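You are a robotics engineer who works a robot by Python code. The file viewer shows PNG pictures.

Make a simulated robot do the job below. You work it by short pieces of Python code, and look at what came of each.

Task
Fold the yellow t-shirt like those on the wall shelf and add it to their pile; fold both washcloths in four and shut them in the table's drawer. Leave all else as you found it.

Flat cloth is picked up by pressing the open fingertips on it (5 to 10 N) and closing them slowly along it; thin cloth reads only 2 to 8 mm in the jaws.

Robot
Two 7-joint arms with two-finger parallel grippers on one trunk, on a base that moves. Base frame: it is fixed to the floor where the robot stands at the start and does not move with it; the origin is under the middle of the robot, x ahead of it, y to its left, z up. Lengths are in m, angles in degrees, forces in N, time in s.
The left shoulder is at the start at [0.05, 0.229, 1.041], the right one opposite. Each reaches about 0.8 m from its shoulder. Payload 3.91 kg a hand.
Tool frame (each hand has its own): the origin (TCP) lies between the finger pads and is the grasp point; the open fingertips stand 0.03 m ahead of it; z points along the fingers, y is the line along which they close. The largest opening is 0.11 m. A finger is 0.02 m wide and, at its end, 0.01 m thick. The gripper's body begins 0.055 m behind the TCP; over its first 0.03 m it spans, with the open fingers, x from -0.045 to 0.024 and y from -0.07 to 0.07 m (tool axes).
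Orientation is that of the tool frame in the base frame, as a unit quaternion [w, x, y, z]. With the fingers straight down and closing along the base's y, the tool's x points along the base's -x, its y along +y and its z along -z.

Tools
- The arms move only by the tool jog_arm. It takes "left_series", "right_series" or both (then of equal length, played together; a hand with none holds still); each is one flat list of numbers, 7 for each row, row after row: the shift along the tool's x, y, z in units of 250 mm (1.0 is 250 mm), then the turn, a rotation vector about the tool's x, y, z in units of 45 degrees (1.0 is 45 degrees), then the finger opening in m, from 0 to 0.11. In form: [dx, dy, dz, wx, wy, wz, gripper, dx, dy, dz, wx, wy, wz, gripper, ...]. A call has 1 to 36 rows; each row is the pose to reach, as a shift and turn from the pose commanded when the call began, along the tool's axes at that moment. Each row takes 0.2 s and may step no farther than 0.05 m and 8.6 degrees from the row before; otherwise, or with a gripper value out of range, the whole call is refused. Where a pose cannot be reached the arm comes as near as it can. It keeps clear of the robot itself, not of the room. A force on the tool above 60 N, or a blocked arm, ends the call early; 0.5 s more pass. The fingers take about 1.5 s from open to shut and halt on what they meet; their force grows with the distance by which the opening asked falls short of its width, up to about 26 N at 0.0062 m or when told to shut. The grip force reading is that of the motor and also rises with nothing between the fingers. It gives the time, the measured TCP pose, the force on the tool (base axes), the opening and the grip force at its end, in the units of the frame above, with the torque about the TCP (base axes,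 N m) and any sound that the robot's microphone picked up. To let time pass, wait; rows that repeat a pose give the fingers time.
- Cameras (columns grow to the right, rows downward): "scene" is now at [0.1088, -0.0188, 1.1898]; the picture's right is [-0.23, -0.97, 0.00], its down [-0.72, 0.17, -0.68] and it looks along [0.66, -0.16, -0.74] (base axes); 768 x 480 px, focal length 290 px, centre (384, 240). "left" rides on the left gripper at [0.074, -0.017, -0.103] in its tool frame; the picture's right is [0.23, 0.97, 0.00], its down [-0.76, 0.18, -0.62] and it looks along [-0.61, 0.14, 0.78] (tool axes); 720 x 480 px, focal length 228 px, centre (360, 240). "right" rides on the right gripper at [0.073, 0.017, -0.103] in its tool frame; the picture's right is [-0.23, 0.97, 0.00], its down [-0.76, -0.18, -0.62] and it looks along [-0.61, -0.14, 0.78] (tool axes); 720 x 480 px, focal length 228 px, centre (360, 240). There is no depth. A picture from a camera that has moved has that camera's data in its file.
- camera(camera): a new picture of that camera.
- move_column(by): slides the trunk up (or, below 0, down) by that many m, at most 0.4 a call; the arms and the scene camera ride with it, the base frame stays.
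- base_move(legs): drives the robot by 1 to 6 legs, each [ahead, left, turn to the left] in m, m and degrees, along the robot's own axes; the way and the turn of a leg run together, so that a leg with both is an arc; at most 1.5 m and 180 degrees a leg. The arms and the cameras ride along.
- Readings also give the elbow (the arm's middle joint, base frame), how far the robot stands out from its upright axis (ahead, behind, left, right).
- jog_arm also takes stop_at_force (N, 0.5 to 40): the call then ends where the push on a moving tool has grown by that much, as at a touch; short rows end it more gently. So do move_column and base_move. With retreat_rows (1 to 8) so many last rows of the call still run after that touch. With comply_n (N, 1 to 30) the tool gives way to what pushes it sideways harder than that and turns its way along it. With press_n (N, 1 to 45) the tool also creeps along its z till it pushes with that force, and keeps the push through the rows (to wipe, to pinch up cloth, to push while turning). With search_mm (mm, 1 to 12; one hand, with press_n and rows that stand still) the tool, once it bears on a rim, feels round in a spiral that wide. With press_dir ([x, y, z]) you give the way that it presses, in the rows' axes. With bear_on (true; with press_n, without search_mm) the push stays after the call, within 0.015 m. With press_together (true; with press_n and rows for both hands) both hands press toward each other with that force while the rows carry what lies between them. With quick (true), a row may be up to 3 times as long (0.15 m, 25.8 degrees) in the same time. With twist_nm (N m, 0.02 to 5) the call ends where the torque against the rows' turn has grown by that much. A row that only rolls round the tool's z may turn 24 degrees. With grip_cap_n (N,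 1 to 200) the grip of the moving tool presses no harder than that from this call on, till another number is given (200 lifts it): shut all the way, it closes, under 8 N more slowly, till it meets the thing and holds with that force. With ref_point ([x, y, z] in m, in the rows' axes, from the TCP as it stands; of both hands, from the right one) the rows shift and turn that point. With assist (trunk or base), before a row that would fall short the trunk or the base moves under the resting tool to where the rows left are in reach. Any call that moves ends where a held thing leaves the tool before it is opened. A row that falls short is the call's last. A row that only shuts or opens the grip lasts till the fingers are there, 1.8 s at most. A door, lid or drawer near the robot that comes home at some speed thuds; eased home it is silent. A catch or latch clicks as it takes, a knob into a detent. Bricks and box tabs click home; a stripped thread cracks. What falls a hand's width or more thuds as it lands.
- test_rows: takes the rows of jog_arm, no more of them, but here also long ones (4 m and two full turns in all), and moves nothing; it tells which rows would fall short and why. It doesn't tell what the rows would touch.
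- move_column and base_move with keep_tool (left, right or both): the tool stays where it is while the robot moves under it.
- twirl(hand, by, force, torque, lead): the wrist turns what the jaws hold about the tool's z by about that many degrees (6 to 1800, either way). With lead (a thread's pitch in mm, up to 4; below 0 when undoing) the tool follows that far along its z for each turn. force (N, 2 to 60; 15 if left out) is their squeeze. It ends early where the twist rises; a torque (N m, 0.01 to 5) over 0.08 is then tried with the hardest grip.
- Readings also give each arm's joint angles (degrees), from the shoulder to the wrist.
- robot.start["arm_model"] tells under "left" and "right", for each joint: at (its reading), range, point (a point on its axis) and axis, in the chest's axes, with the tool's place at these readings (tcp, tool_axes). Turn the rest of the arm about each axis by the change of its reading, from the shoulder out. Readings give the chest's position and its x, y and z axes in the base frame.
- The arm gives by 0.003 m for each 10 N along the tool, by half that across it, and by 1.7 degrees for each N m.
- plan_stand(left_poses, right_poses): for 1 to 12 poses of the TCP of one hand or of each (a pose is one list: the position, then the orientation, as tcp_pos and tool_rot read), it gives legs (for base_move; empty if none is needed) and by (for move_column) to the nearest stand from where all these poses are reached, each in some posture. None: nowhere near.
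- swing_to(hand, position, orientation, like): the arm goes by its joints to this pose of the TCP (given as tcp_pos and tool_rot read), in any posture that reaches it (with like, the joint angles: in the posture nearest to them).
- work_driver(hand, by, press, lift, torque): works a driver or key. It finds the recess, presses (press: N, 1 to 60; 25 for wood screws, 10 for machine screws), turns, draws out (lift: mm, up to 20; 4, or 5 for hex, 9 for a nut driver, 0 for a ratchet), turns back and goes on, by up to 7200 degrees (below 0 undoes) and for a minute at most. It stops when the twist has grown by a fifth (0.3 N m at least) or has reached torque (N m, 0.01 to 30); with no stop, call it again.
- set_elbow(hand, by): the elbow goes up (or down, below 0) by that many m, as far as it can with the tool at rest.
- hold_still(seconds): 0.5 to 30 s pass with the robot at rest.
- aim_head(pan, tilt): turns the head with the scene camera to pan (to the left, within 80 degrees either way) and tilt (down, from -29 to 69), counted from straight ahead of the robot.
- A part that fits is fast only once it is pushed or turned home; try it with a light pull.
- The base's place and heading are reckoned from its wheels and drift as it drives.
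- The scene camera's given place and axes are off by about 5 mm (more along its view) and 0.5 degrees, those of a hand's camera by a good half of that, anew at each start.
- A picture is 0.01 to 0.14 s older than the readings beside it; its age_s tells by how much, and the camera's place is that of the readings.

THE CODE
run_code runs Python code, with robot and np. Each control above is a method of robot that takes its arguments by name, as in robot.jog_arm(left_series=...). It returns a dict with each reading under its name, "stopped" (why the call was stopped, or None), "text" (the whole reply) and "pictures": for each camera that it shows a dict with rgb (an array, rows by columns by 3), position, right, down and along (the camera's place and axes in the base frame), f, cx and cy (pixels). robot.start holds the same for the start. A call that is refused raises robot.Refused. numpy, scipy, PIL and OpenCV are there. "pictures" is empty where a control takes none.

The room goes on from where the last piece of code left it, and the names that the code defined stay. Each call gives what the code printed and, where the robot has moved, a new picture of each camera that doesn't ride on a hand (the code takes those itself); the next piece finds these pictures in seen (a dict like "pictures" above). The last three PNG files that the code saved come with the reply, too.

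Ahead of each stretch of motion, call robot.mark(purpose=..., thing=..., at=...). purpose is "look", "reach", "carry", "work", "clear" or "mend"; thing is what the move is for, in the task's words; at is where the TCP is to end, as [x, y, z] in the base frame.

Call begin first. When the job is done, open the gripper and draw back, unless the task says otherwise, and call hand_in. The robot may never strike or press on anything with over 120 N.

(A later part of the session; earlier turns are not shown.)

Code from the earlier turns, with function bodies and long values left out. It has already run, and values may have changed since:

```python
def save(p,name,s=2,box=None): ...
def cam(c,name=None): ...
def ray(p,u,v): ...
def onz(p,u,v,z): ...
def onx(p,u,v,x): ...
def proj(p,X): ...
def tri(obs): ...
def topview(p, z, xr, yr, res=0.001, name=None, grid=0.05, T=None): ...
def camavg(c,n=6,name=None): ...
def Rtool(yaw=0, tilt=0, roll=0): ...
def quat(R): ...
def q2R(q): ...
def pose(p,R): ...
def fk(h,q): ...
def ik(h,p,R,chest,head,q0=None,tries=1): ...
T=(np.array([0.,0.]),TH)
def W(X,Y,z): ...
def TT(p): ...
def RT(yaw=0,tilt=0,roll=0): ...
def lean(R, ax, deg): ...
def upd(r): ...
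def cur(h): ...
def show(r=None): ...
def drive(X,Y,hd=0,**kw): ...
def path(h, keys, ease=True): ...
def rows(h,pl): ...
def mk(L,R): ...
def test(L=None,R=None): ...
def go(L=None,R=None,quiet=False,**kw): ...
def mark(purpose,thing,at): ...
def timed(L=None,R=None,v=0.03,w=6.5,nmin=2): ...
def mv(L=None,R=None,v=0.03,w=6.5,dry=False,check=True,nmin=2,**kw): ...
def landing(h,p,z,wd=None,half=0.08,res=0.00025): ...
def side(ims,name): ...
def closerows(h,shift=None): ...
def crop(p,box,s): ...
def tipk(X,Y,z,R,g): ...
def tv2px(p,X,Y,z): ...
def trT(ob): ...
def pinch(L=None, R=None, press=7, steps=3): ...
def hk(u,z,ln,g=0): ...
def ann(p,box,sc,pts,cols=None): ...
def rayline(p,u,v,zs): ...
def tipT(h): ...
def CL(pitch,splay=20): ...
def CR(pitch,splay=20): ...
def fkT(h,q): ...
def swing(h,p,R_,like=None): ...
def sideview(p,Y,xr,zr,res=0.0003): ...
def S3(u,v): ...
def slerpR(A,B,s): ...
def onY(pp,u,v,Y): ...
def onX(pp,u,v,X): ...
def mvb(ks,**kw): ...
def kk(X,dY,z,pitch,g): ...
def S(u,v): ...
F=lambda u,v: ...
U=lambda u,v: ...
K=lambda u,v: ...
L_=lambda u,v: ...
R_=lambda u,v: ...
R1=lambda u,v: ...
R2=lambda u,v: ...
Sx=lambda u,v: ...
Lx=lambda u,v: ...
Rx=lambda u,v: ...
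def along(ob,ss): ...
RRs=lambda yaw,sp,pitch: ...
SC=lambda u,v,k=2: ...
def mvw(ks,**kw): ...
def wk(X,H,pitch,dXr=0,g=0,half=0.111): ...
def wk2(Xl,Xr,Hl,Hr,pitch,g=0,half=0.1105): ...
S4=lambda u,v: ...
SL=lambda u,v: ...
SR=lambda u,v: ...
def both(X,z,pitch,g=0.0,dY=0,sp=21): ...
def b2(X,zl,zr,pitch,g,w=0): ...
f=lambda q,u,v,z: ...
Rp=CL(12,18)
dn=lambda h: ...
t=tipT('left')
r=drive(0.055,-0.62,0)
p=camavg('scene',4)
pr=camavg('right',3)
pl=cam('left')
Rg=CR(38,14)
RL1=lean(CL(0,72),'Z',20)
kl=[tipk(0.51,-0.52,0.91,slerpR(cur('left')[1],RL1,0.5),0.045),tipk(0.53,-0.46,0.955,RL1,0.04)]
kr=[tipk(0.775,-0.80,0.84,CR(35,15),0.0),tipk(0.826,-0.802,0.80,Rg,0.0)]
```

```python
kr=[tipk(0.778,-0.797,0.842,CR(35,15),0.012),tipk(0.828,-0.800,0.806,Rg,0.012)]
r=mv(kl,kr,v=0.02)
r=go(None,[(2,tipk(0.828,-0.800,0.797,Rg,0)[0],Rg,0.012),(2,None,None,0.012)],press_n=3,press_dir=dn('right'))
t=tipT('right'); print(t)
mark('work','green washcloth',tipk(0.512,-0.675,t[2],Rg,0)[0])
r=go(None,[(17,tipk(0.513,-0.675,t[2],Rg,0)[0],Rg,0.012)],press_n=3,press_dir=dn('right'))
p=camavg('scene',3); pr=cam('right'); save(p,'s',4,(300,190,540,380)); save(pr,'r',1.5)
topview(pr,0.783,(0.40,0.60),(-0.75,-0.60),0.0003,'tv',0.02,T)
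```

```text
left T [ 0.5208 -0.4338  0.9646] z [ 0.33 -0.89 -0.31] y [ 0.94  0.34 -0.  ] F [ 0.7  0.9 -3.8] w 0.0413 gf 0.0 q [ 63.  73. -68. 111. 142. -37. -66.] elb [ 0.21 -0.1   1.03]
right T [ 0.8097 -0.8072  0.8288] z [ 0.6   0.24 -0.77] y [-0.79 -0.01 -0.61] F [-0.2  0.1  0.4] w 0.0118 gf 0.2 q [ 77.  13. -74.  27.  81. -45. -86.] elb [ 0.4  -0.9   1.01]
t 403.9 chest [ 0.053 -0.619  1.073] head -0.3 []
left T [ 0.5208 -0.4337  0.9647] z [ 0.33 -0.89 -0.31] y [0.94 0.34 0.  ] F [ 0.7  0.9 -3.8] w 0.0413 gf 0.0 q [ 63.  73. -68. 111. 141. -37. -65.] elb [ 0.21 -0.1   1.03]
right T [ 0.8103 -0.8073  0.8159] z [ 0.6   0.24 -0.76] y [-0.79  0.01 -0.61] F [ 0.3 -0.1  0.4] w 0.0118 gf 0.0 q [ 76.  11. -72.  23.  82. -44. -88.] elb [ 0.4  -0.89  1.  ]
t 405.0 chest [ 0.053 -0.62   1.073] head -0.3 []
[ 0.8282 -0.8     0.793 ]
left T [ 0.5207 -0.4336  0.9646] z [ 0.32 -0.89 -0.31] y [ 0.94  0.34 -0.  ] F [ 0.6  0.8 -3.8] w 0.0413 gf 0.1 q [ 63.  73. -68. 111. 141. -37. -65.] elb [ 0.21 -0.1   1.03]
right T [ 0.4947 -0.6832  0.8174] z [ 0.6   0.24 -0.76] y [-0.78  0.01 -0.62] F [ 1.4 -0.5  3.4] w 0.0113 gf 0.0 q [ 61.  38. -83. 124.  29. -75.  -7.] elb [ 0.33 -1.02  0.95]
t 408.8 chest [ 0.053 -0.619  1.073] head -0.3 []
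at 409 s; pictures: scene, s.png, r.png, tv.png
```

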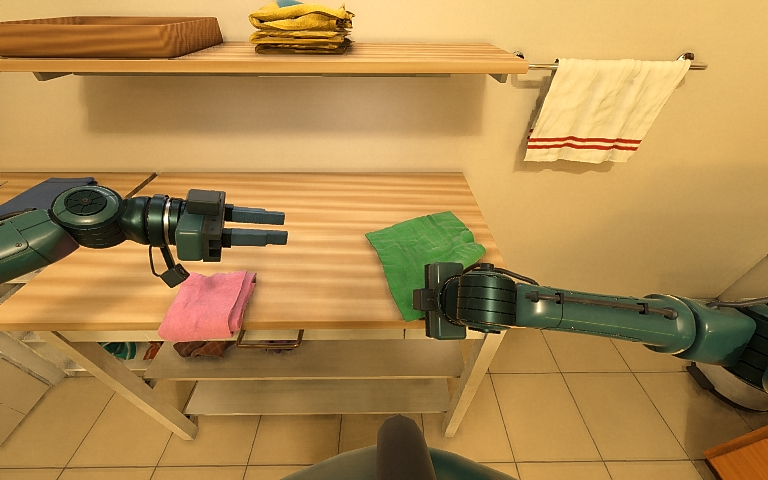

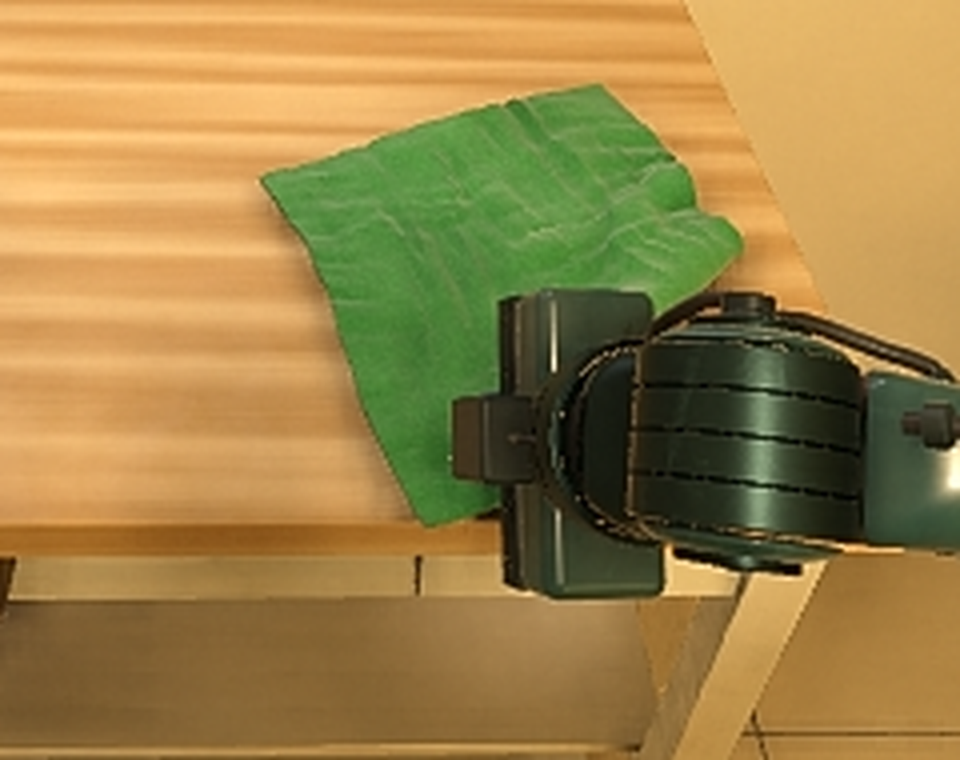

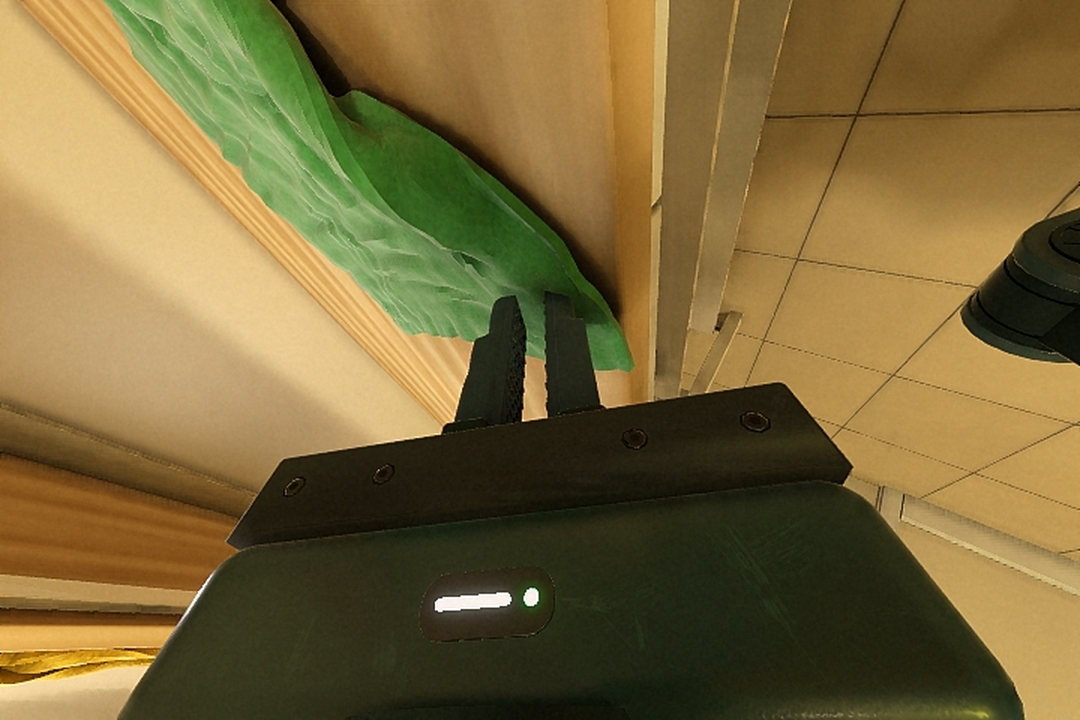

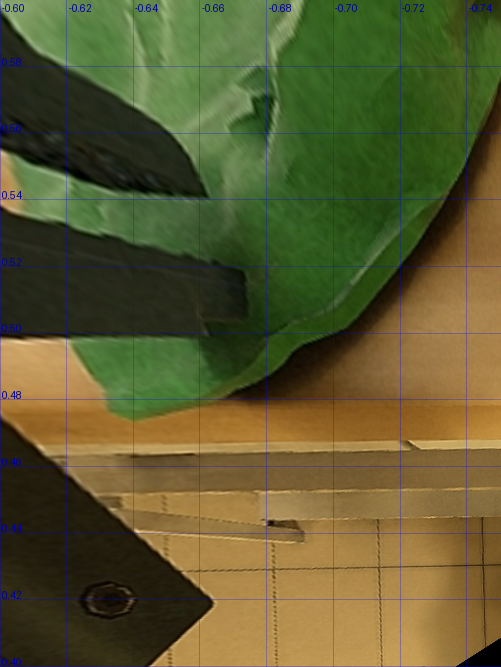

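```python
pl=camavg('left',3); save(pl,'l',1.5)
topview(p,0.782,(0.44,0.90),(-0.92,-0.50),0.0005,'tv',0.02,T)
G2=TT(onz(p,365-4.5,235+1.5,0.782)); G1=TT(onz(p,406.5-6,321+1.8,0.782)); print('G2',G2,'G1',G1,np.linalg.norm(G2-G1))
c,R=cur('right'); print('contact',TT(c+0.03*R[:,2]+R[:,1]*(0.0057+0.008)))
```

```text
G2 [ 0.7208 -0.5649  0.782 ] G1 [ 0.4745 -0.6512  0.782 ] 0.26100253338592466
contact [ 0.502  -0.6758  0.7861]
at 409 s; pictures: l.png, tv.png
```

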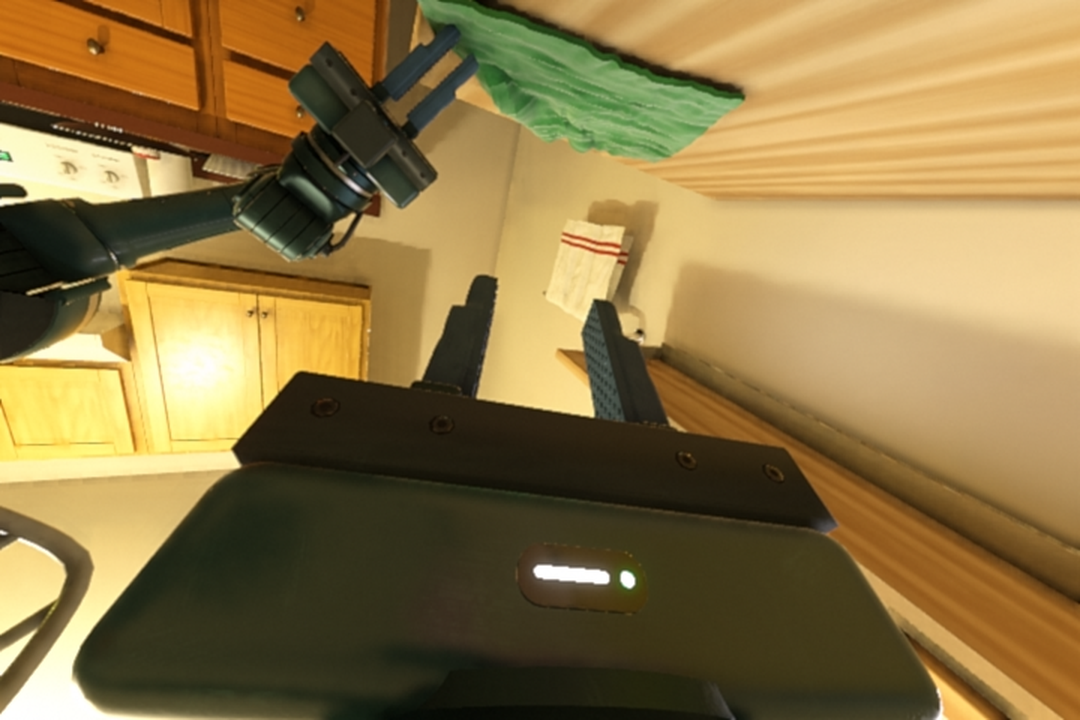

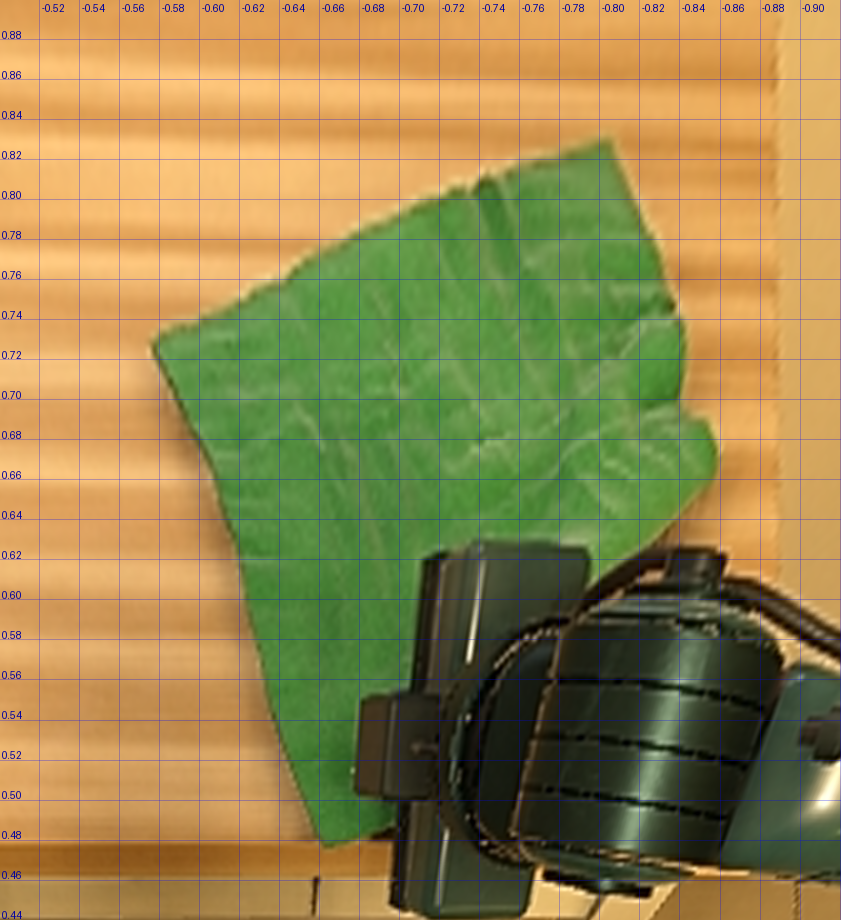

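```python
Rl=CL(32,20); off=np.array([0.012,0,0])
mark('reach','green washcloth',tipk(0.724,-0.6175,0.795,Rl,0)[0])
r=mv([tipk(0.63,-0.53,0.90,slerpR(cur('left')[1],Rl,0.55),0.025),tipk(0.715,-0.605,0.83,Rl,0.012),tipk(0.724,-0.6175,0.80,Rl,0.012)],None,v=[0.028,0.026,0.014])
tr=tipT('right')
r=go([(2,tipk(0.724,-0.6175,0.792,Rl,0)[0],Rl,0.012),(2,None,None,0.012)],[(2,None,None,0.012),(2,None,None,0.012)],press_n=2.5)
tl=tipT('left'); tr=tipT('right'); print(tl,tr)
d=tl-tr; a0=np.degrees(np.arctan2(d[1],d[0])); R0=np.hypot(d[0],d[1]); print(a0,R0)
KL=[];KR=[]
for s in (0.25,0.5,0.75,1.0):
    rr=tr+np.array([-0.004*s,-0.024*s,0]); an=np.radians(a0+(89.5-a0)*s); rad=R0-0.005*s
    ll=np.array([rr[0]+rad*np.cos(an),rr[1]+rad*np.sin(an),tl[2]])
    KL.append((4,tipk(*ll,Rl,0)[0],Rl,0.012)); KR.append((4,tipk(*rr,Rg,0)[0],Rg,0.012))
mark('work','green washcloth',KL[-1][1])
r=go(KL,KR,press_n=2.5)
p=camavg('scene',3); pr=cam('right'); pl=cam('left'); save(p,'s',4,(280,190,540,380)); save(pr,'r',1.5); save(pl,'l',1.5)
```

```text
left T [ 0.7089 -0.6079  0.8247] z [ 0.5  -0.34 -0.79] y [0.85 0.   0.53] F [-0.2  1.2 -2. ] w 0.0125 gf 0.0 q [  84.   15. -100.   63.   77.  -42.  -39.] elb [ 0.41 -0.33  1.04]
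right T [ 0.4945 -0.6829  0.8173] z [ 0.6   0.24 -0.76] y [-0.78  0.01 -0.62] F [ 1.2 -0.5  3.8] w 0.0113 gf 0.1 q [ 61.  38. -82. 124.  29. -75.  -7.] elb [ 0.33 -1.03  0.95]
t 412.0 chest [ 0.053 -0.619  1.072] head -0.3 []
left T [ 0.71   -0.6081  0.8178] z [ 0.5  -0.34 -0.79] y [0.84 0.   0.54] F [-1.5  2.   4.6] w 0.012 gf 0.0 q [  84.   14. -100.   62.   76.  -41.  -40.] elb [ 0.41 -0.34  1.03]
right T [ 0.4943 -0.6829  0.8173] z [ 0.6   0.24 -0.76] y [-0.78  0.01 -0.62] F [ 1.4 -0.3  3.5] w 0.0113 gf 0.0 q [ 61.  38. -83. 124.  29. -75.  -7.] elb [ 0.33 -1.03  0.95]
t 413.0 chest [ 0.052 -0.619  1.072] head -0.3 []
[ 0.7251 -0.6185  0.794 ] [ 0.5124 -0.6756  0.7945]
15.035065112232859 0.22025390328221053
left T [ 0.5254 -0.4897  0.8145] z [ 0.55 -0.36 -0.75] y [0.81 0.   0.59] F [14.2 -0.  45.3] w 0.0048 gf 0.1 q [ 78.  53. -99. 120.  42. -47. -12.] elb [ 0.3  -0.16  1.03]
right T [ 0.4909 -0.7056  0.8169] z [ 0.6   0.25 -0.76] y [-0.78 -0.   -0.62] F [0.4 2.  5.9] w 0.011 gf 0.1 q [ 61.  43. -82. 126.  30. -72.  -9.] elb [ 0.31 -1.05  0.96]
t 416.7 chest [ 0.051 -0.62   1.072] head -0.3 []
at 418 s; pictures: scene, s.png, r.png, l.png
```

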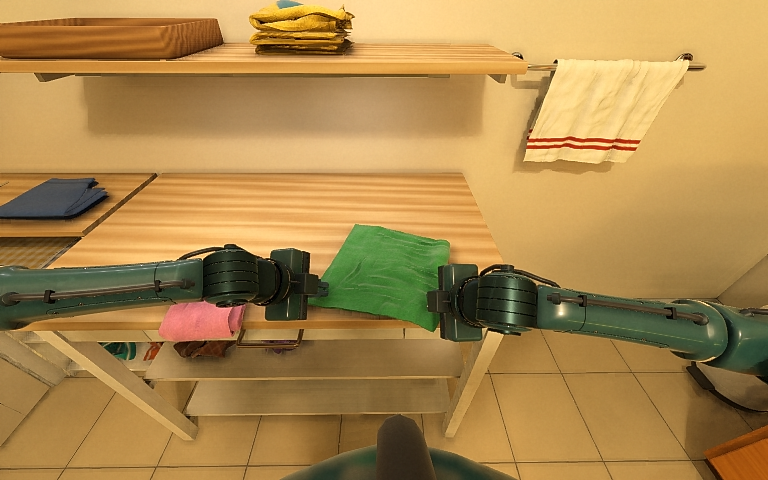

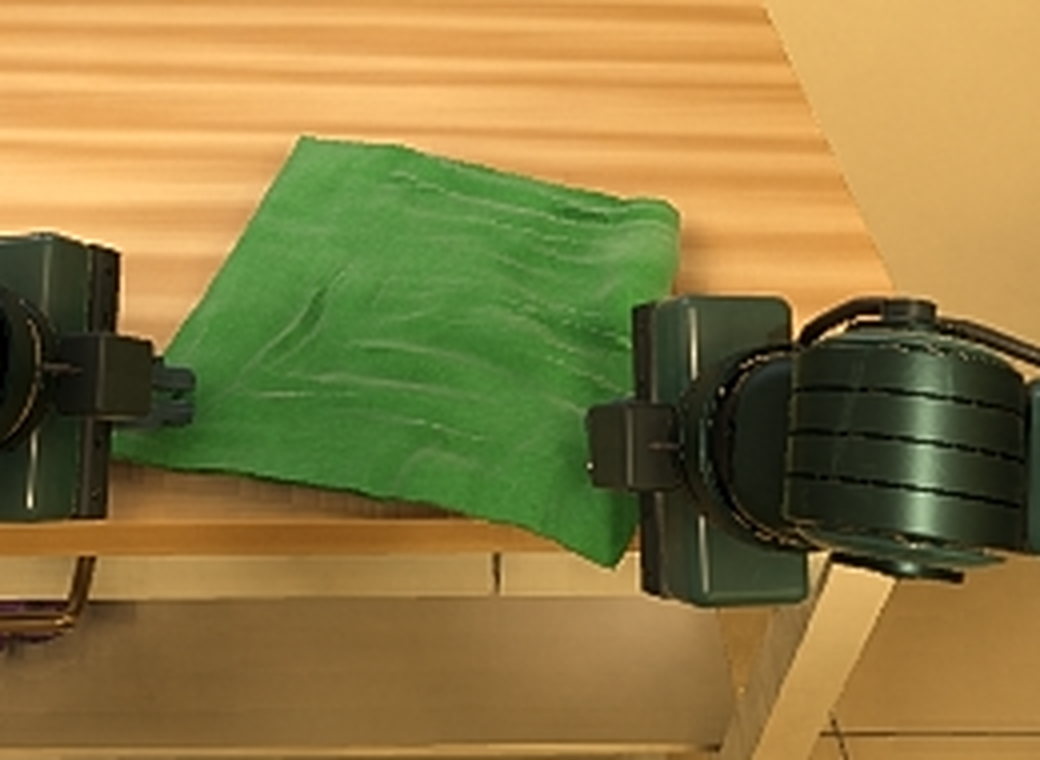

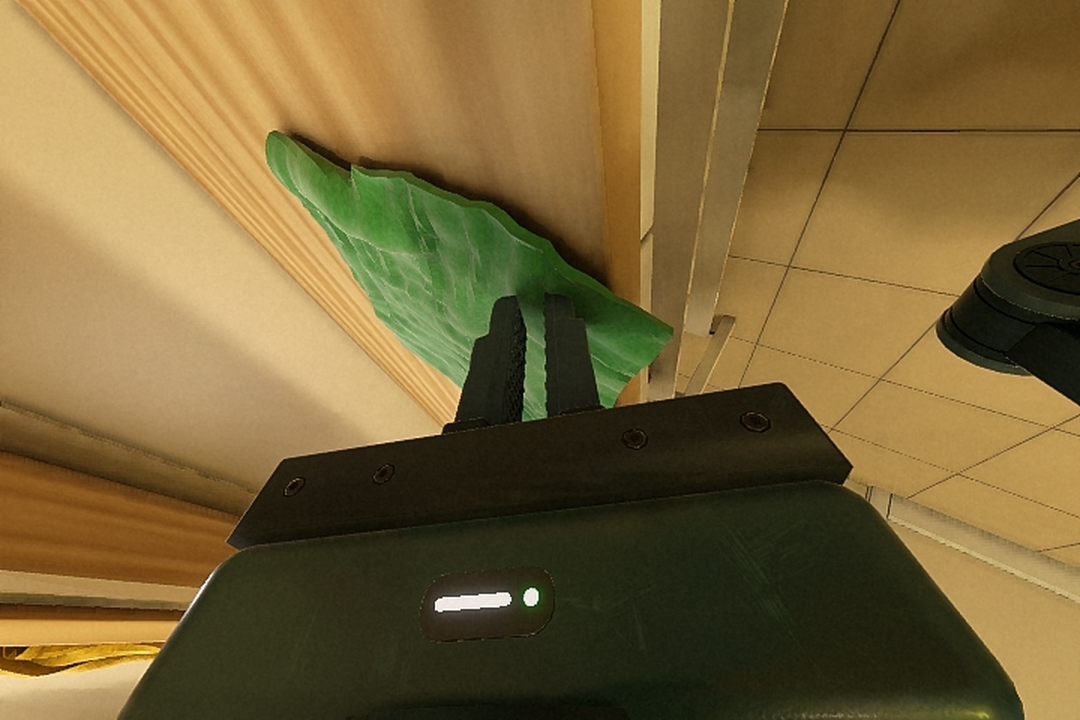

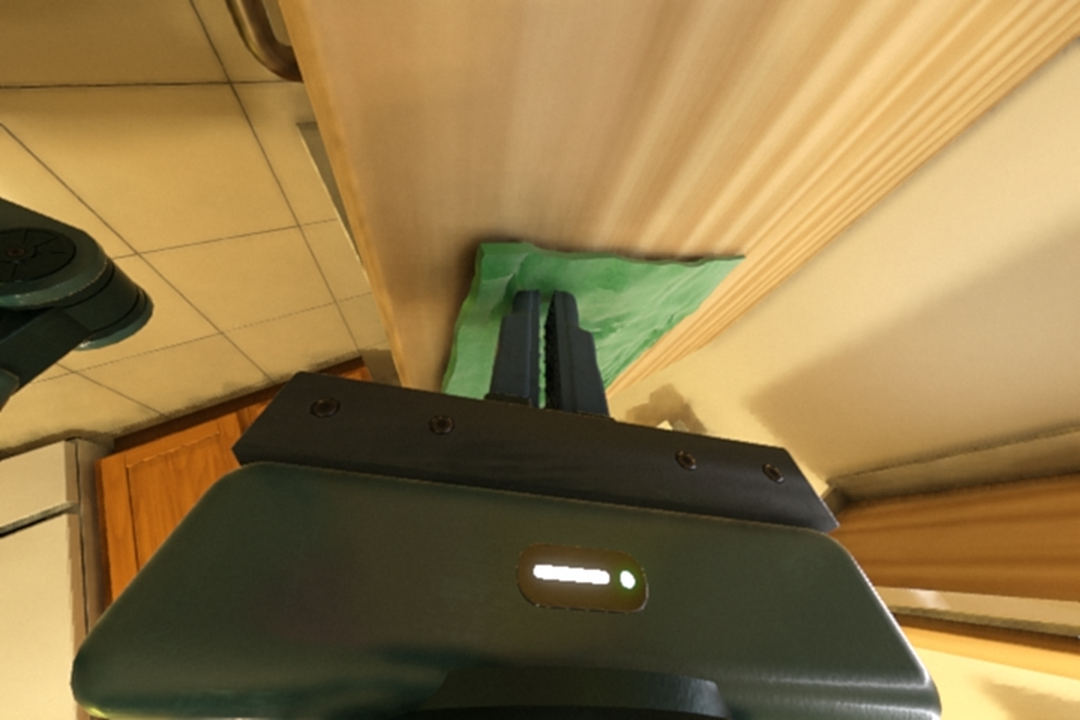

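```python
print(r['text'])
q=robot.camera(camera='scene'); print(q['text'][:1500])
```

```text
time: 416.7
left_tcp_pos: [0.6196, -0.3633, 0.8145]
left_tool_rot: [0.326, 0.627, 0.695, 0.13]
left_wrist_force: [13.9, 3.1, 45.3]
left_wrist_torque: [-0.17, -1.08, -0.08]
left_width: 0.0048
left_grip_force: 0.1
left_joint angles: [77.7, 53.2, -99.1, 119.9, 41.9, -47.1, -11.6]
left_elbow: [0.328, -0.0858, 1.0272]
right_tcp_pos: [0.633, -0.5815, 0.8169]
right_tool_rot: [-0.329, 0.758, -0.552, 0.111]
right_wrist_force: [0.0, 2.0, 5.9]
right_wrist_torque: [0.03, 0.02, 0.0]
right_width: 0.011
right_grip_force: 0.1
right_joint angles: [60.7, 42.7, -82.2, 125.8, 29.9, -71.9, -9.3]
right_elbow: [0.5329, -0.9521, 0.9571]
left joints allow a turn about the tool's z of: [200.0, -250.0]
right joints allow a turn about the tool's z of: [240.0, -220.0]
trunk travel left (down, up): [-0.293, 0.21]
robot x, y, heading: [0.1853, -0.5976, 12.4]
stands out: [0.5, 0.3, 0.53, 0.49]
chest position: [0.1848, -0.5941, 1.0725]
chest axes: [[0.977, 0.2134, 0.0031], [-0.2134, 0.977, 0.0009], [-0.0028, -0.0015, 1.0]]
head pan, tilt: [0.0, 40.1]
taken
at 420 s; pictures: none, as the robot has not moved
```

```python
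c,R=cur('left')
mark('mend','green washcloth',c+np.array([0,0,0.005]))
r=go([(c+np.array([0,0,0.006]),R,0.012),(c+np.array([0,0,0.011]),R,0.012)],None)
print(tipT('left'),tipT('right'))
```

```text
left T [ 0.5221 -0.4897  0.8157] z [ 0.53 -0.35 -0.77] y [0.82 0.   0.57] F [10.  -0.5 30.2] w 0.0074 gf 0.2 q [ 78.  53. -99. 120.  44. -48. -12.] elb [ 0.3  -0.16  1.03]
right T [ 0.491  -0.7057  0.817 ] z [ 0.6   0.25 -0.76] y [-0.78 -0.   -0.62] F [-0.1  1.4  5.5] w 0.0113 gf 0.0 q [ 61.  43. -82. 126.  30. -72.  -9.] elb [ 0.31 -1.05  0.96]
t 420.8 chest [ 0.051 -0.62   1.072] head -0.3 []
[ 0.538  -0.5003  0.7926] [ 0.509  -0.6983  0.7942]
at 421 s; pictures: scene
```

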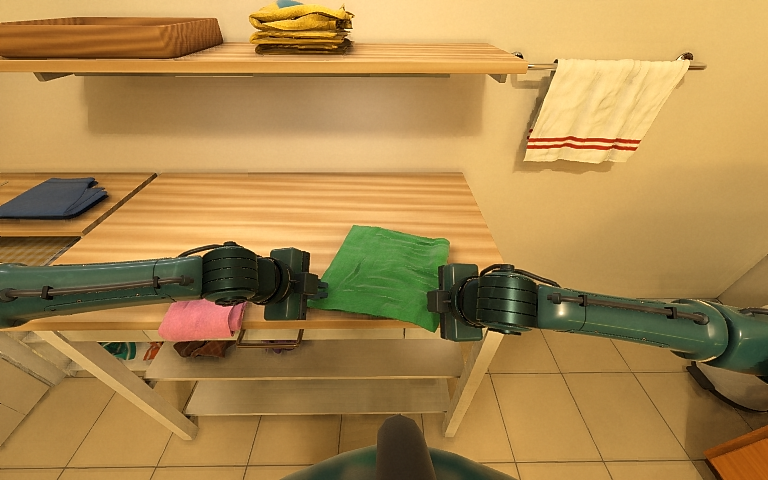

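```python
c,R=cur('left')
r=go([(c+np.array([0,0,0.010]),R,0.012),(c+np.array([0,0,0.019]),R,0.012)],None)
print(tipT('left'),tipT('right'))
p=camavg('scene',3); pl=cam('left'); save(p,'s',4,(280,190,540,380)); save(pl,'l',1.5)
```

```text
left T [ 0.5179 -0.4884  0.8178] z [ 0.5  -0.34 -0.79] y [ 0.85 -0.    0.53] F [1.2 0.8 2.3] w 0.0118 gf 0.1 q [ 80.  53. -99. 121.  49. -50. -14.] elb [ 0.3  -0.16  1.03]
right T [ 0.4912 -0.7055  0.817 ] z [ 0.6   0.25 -0.76] y [-0.79 -0.   -0.62] F [-1.   0.4  6.1] w 0.0113 gf 0.0 q [ 61.  43. -82. 126.  30. -72.  -9.] elb [ 0.31 -1.05  0.96]
t 421.7 chest [ 0.053 -0.619  1.072] head -0.3 []
[ 0.533  -0.4987  0.794 ] [ 0.5091 -0.6981  0.7941]
at 422 s; pictures: scene, s.png, l.png
```

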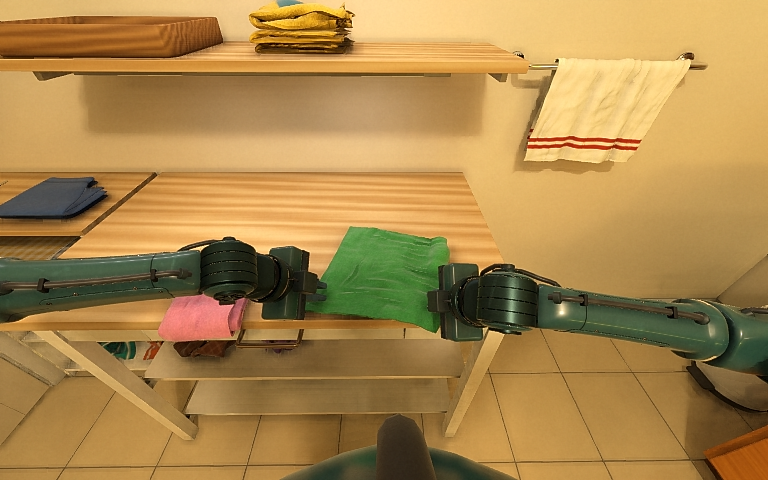

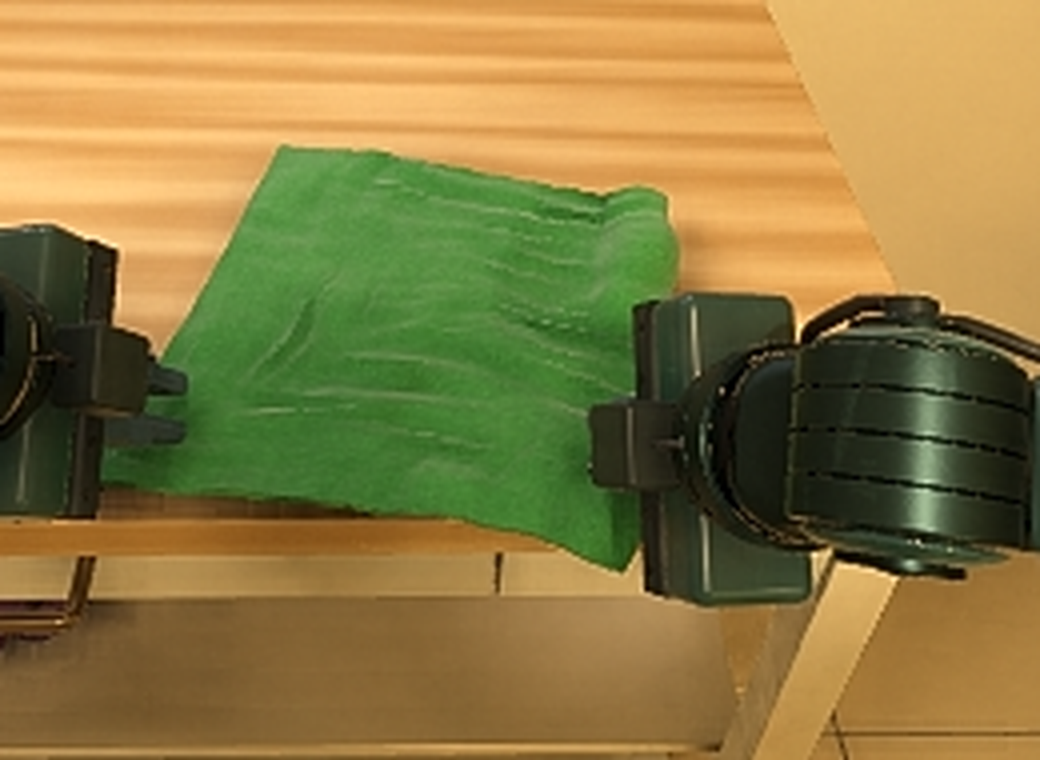

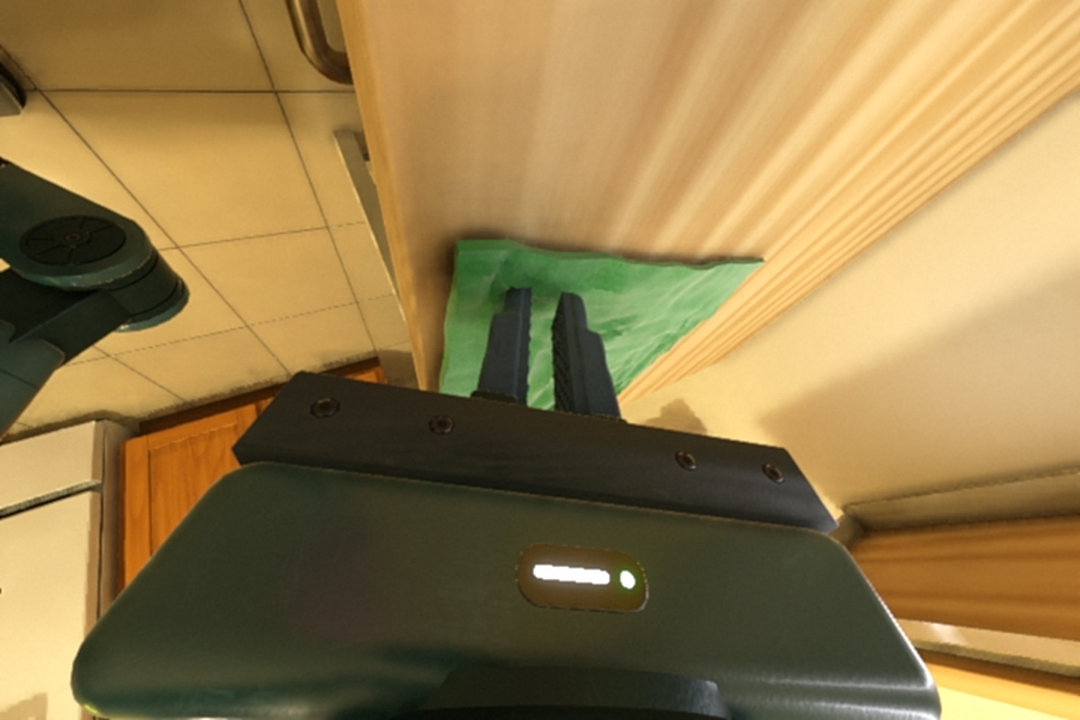

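```python
print('G2',np.round(TT(onz(pl,457/1.5,241/1.5,0.783)),4),'edge',np.round(TT(onz(pl,385/1.5,232/1.5,0.778)),4))
tl=tipT('left'); tr=tipT('right'); Rl=cur('left')[1]; Rg=cur('right')[1]
mark('work','green washcloth',tipk(tl[0]-0.026,tl[1]+0.012,tl[2],Rl,0)[0])
def lk(dx,dy,dz): return tipk(tl[0]+dx,tl[1]+dy,tl[2]+dz,Rl,0.012)
def rk(dx): return tipk(tr[0]+dx,tr[1],tr[2]+0.001,Rg,0.012)
KL=[lk(0.002,0,0.011),lk(0.016,-0.002,0.016),lk(0.029,-0.003,0.009),lk(0.029,-0.003,0.0),lk(0.027,-0.003,-0.0005),lk(0.016,0.0,-0.0005),lk(0.002,0.003,-0.0005),lk(-0.012,0.006,-0.0005),lk(-0.022,0.008,-0.0005),lk(-0.025,0.009,-0.0005)]
KR=[rk(0)]*5+[rk(-0.001),rk(-0.003),rk(-0.005),rk(-0.006),rk(-0.006)]
r=go(KL,KR)
p=camavg('scene',3); pl=cam('left'); pr=cam('right'); save(p,'s',4,(280,190,540,380)); save(pl,'l',1.5); save(pr,'r',1.5)
```

```text
G2 [ 0.4979 -0.4632  0.783 ] edge [ 0.4773 -0.4599  0.778 ]
left T [ 0.4934 -0.4792  0.8176] z [ 0.5  -0.34 -0.8 ] y [ 0.85 -0.    0.53] F [ 2.  -0.   4.4] w 0.0115 gf 0.1 q [  79.   57. -100.  126.   46.  -51.  -12.] elb [ 0.29 -0.14  1.03]
right T [ 0.4862 -0.7055  0.8172] z [ 0.6   0.25 -0.76] y [-0.78 -0.   -0.62] F [1.4 0.7 4.6] w 0.011 gf 0.1 q [ 60.  43. -82. 127.  30. -73.  -9.] elb [ 0.31 -1.05  0.96]
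t 424.0 chest [ 0.053 -0.62   1.073] head -0.3 []
at 424 s; pictures: scene, s.png, l.png, r.png
```

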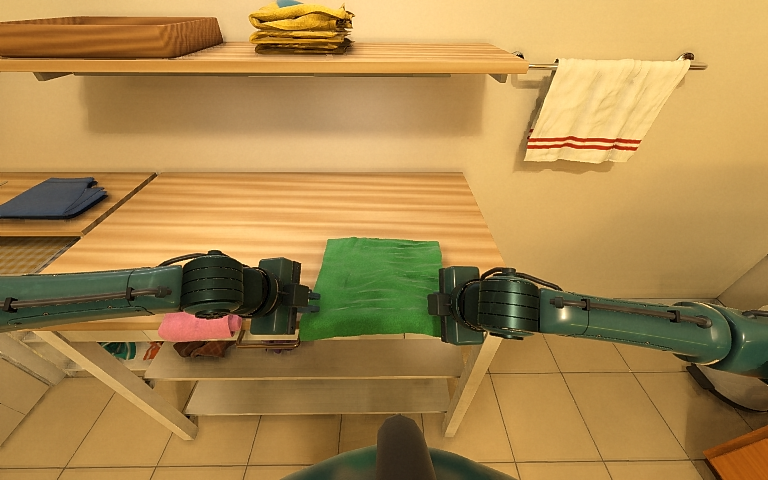

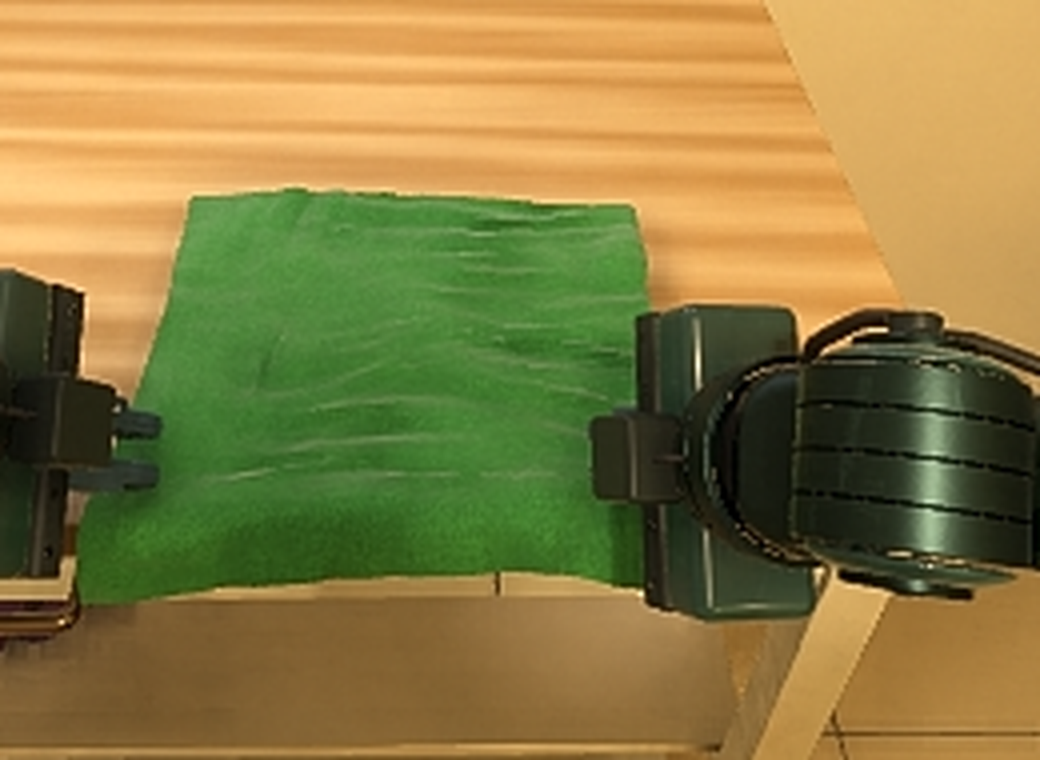

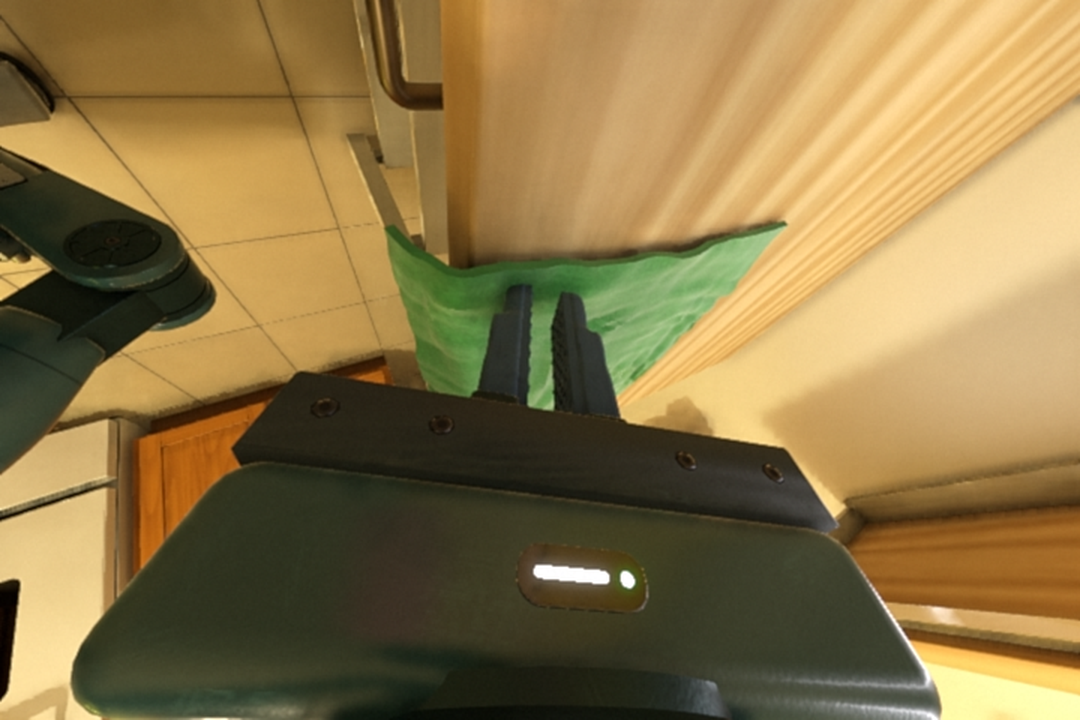

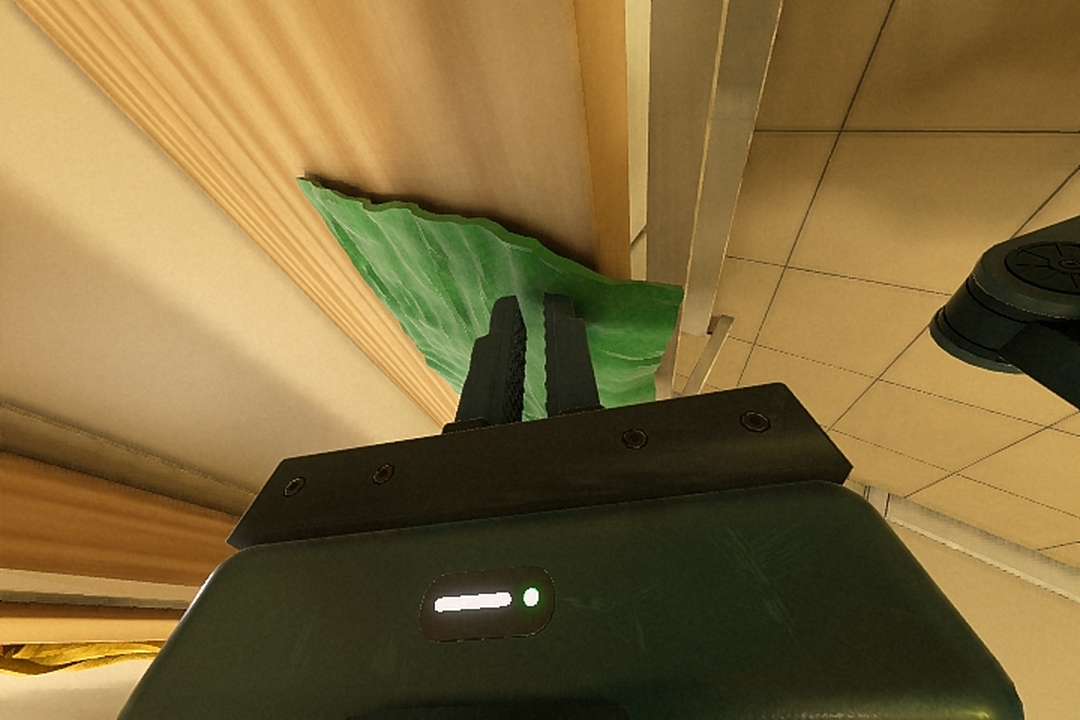

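```python
tl=tipT('left'); tr=tipT('right')
kl=[tipk(tl[0]-0.004,tl[1]+0.002,0.815,CL(33,21),0.025),tipk(0.465,-0.47,0.822,CL(42,25),0.05),tipk(0.425,-0.468,0.79,CL(62,24),0.06),tipk(0.42,-0.468,0.770,CL(80,20),0.06)]
kr=[tipk(tr[0]-0.004,tr[1]-0.002,0.815,CR(38,16),0.025),tipk(0.465,-0.712,0.822,CR(44,22),0.05),tipk(0.425,-0.717,0.79,CR(62,22),0.06),tipk(0.42,-0.717,0.770,CR(80,20),0.06)]
mark('reach','green washcloth',kr[-1][0])
r=mv(kl,kr,v=0.02)
p=camavg('scene',3); pl=cam('left'); pr=cam('right'); save(p,'s',4,(270,190,510,380)); save(pl,'l',1.5); save(pr,'r',1.5)
```

```text
left T [ 0.3898 -0.4567  0.7724] z [ 0.92 -0.34 -0.17] y [ 0.18 -0.01  0.98] F [ 0.6  2.4 -3. ] w 0.0607 gf 0.1 q [  36.   63. -105.  131.  -66.  -65.   25.] elb [ 0.19 -0.12  0.94]
right T [ 0.3922 -0.7272  0.7719] z [ 0.92  0.34 -0.17] y [-0.18 -0.01 -0.98] F [0.3 0.2 0.4] w 0.0605 gf 0.1 q [ 26.  52. -93. 129. -61. -65.  12.] elb [ 0.19 -1.08  0.89]
t 427.3 chest [ 0.053 -0.62   1.074] head -0.3 []
at 427 s; pictures: scene, s.png, l.png, r.png
```

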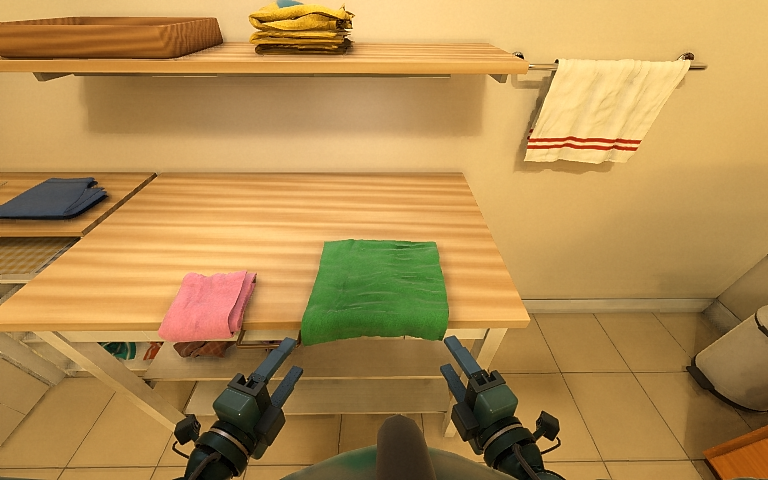

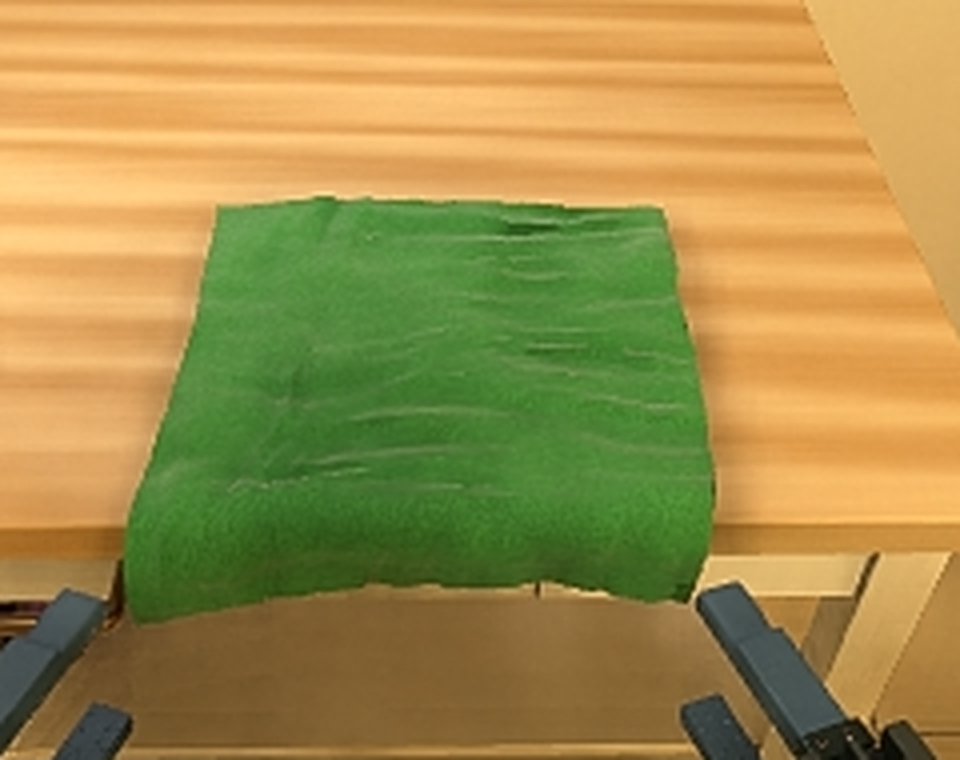

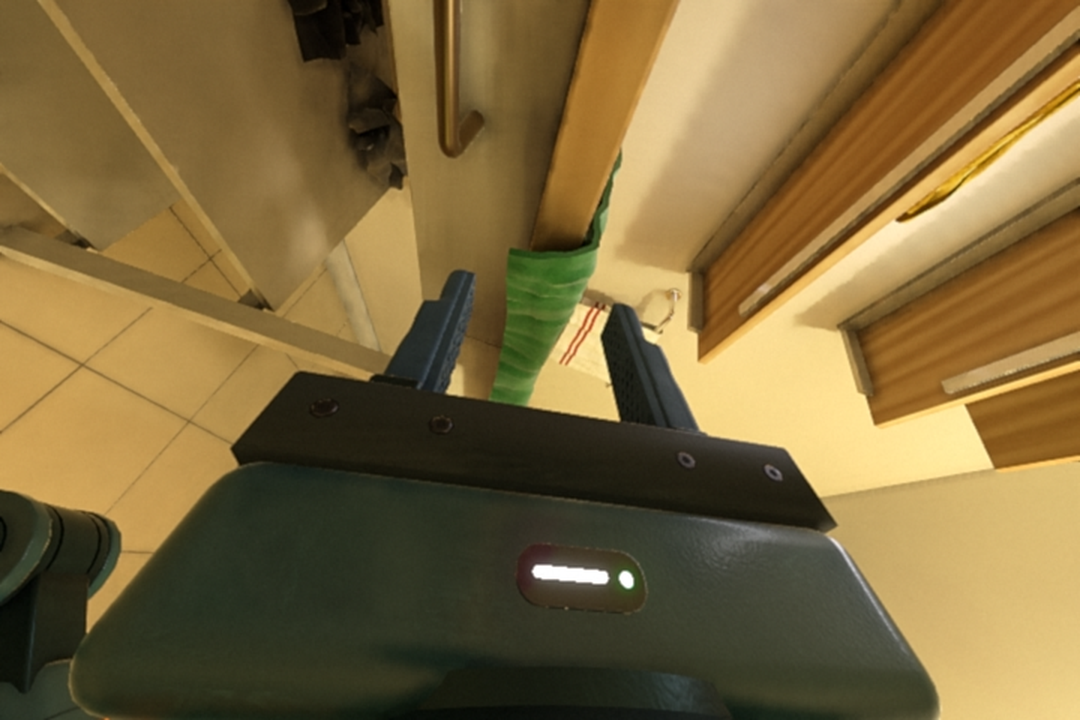

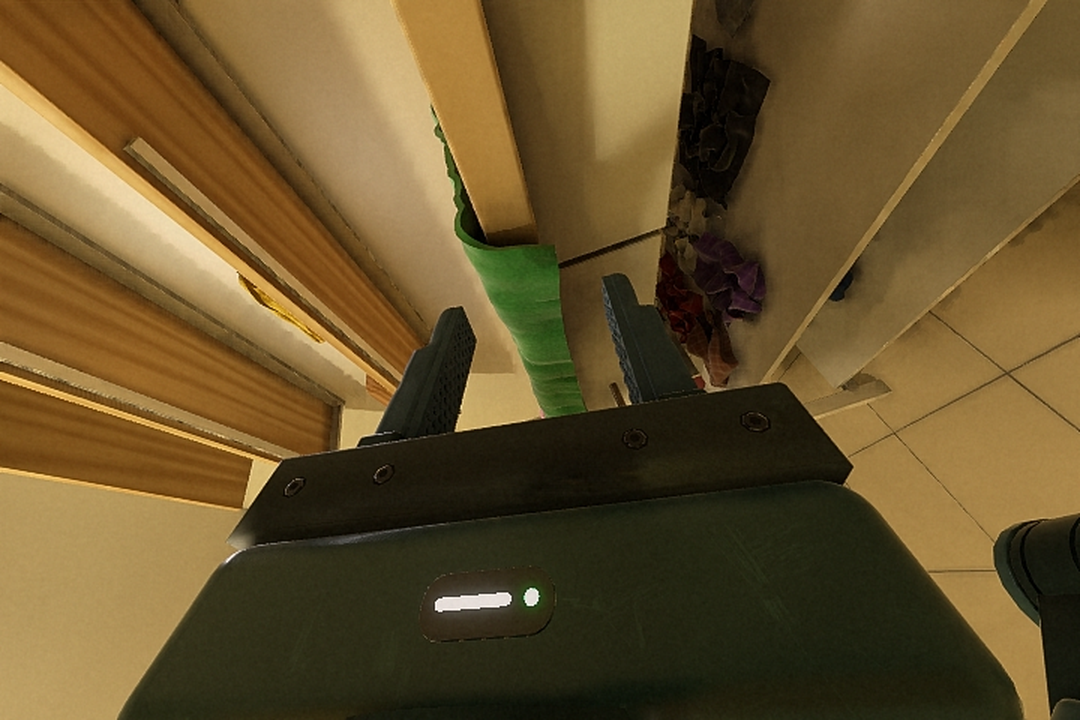

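```python
SL=lambda u,v:(p,270+u/4-3,190+v/4+2.5); SR=lambda u,v:(p,270+u/4-7,190+v/4+3)
g2=trT([SL(135,622),(pl,510/1.5,250/1.5)]); g1=trT([SR(690,602),(pr,554/1.5,246/1.5)])
print('G2',g2); print('G1',g1)
print('far L',np.round(TT(onz(*SL(218,207),0.783)),3),'far R',np.round(TT(onz(*SR(663,209),0.783)),3))
print('edge',np.round(TT(onz(*SL(60,526),0.778)),4),np.round(TT(onz(*SR(800,523),0.778)),4))
side([sideview(pl,g2[0][1],(0.40,0.52),(0.70,0.82),0.0002),sideview(pr,g1[0][1],(0.40,0.52),(0.70,0.82),0.0002)],'sv')
```

```text
G2 (array([ 0.4487, -0.4695,  0.7435]), [array([-0., -0.]), array([-0.,  0.])])
G1 (array([ 0.4537, -0.716 ,  0.7496]), [array([ 0.3, -0.5]), array([1., 1.])])
far L [ 0.692 -0.474  0.783] far R [ 0.687 -0.728  0.783]
edge [ 0.4762 -0.4359  0.778 ] [ 0.4752 -0.7652  0.778 ]
at 427 s; pictures: sv.png
```

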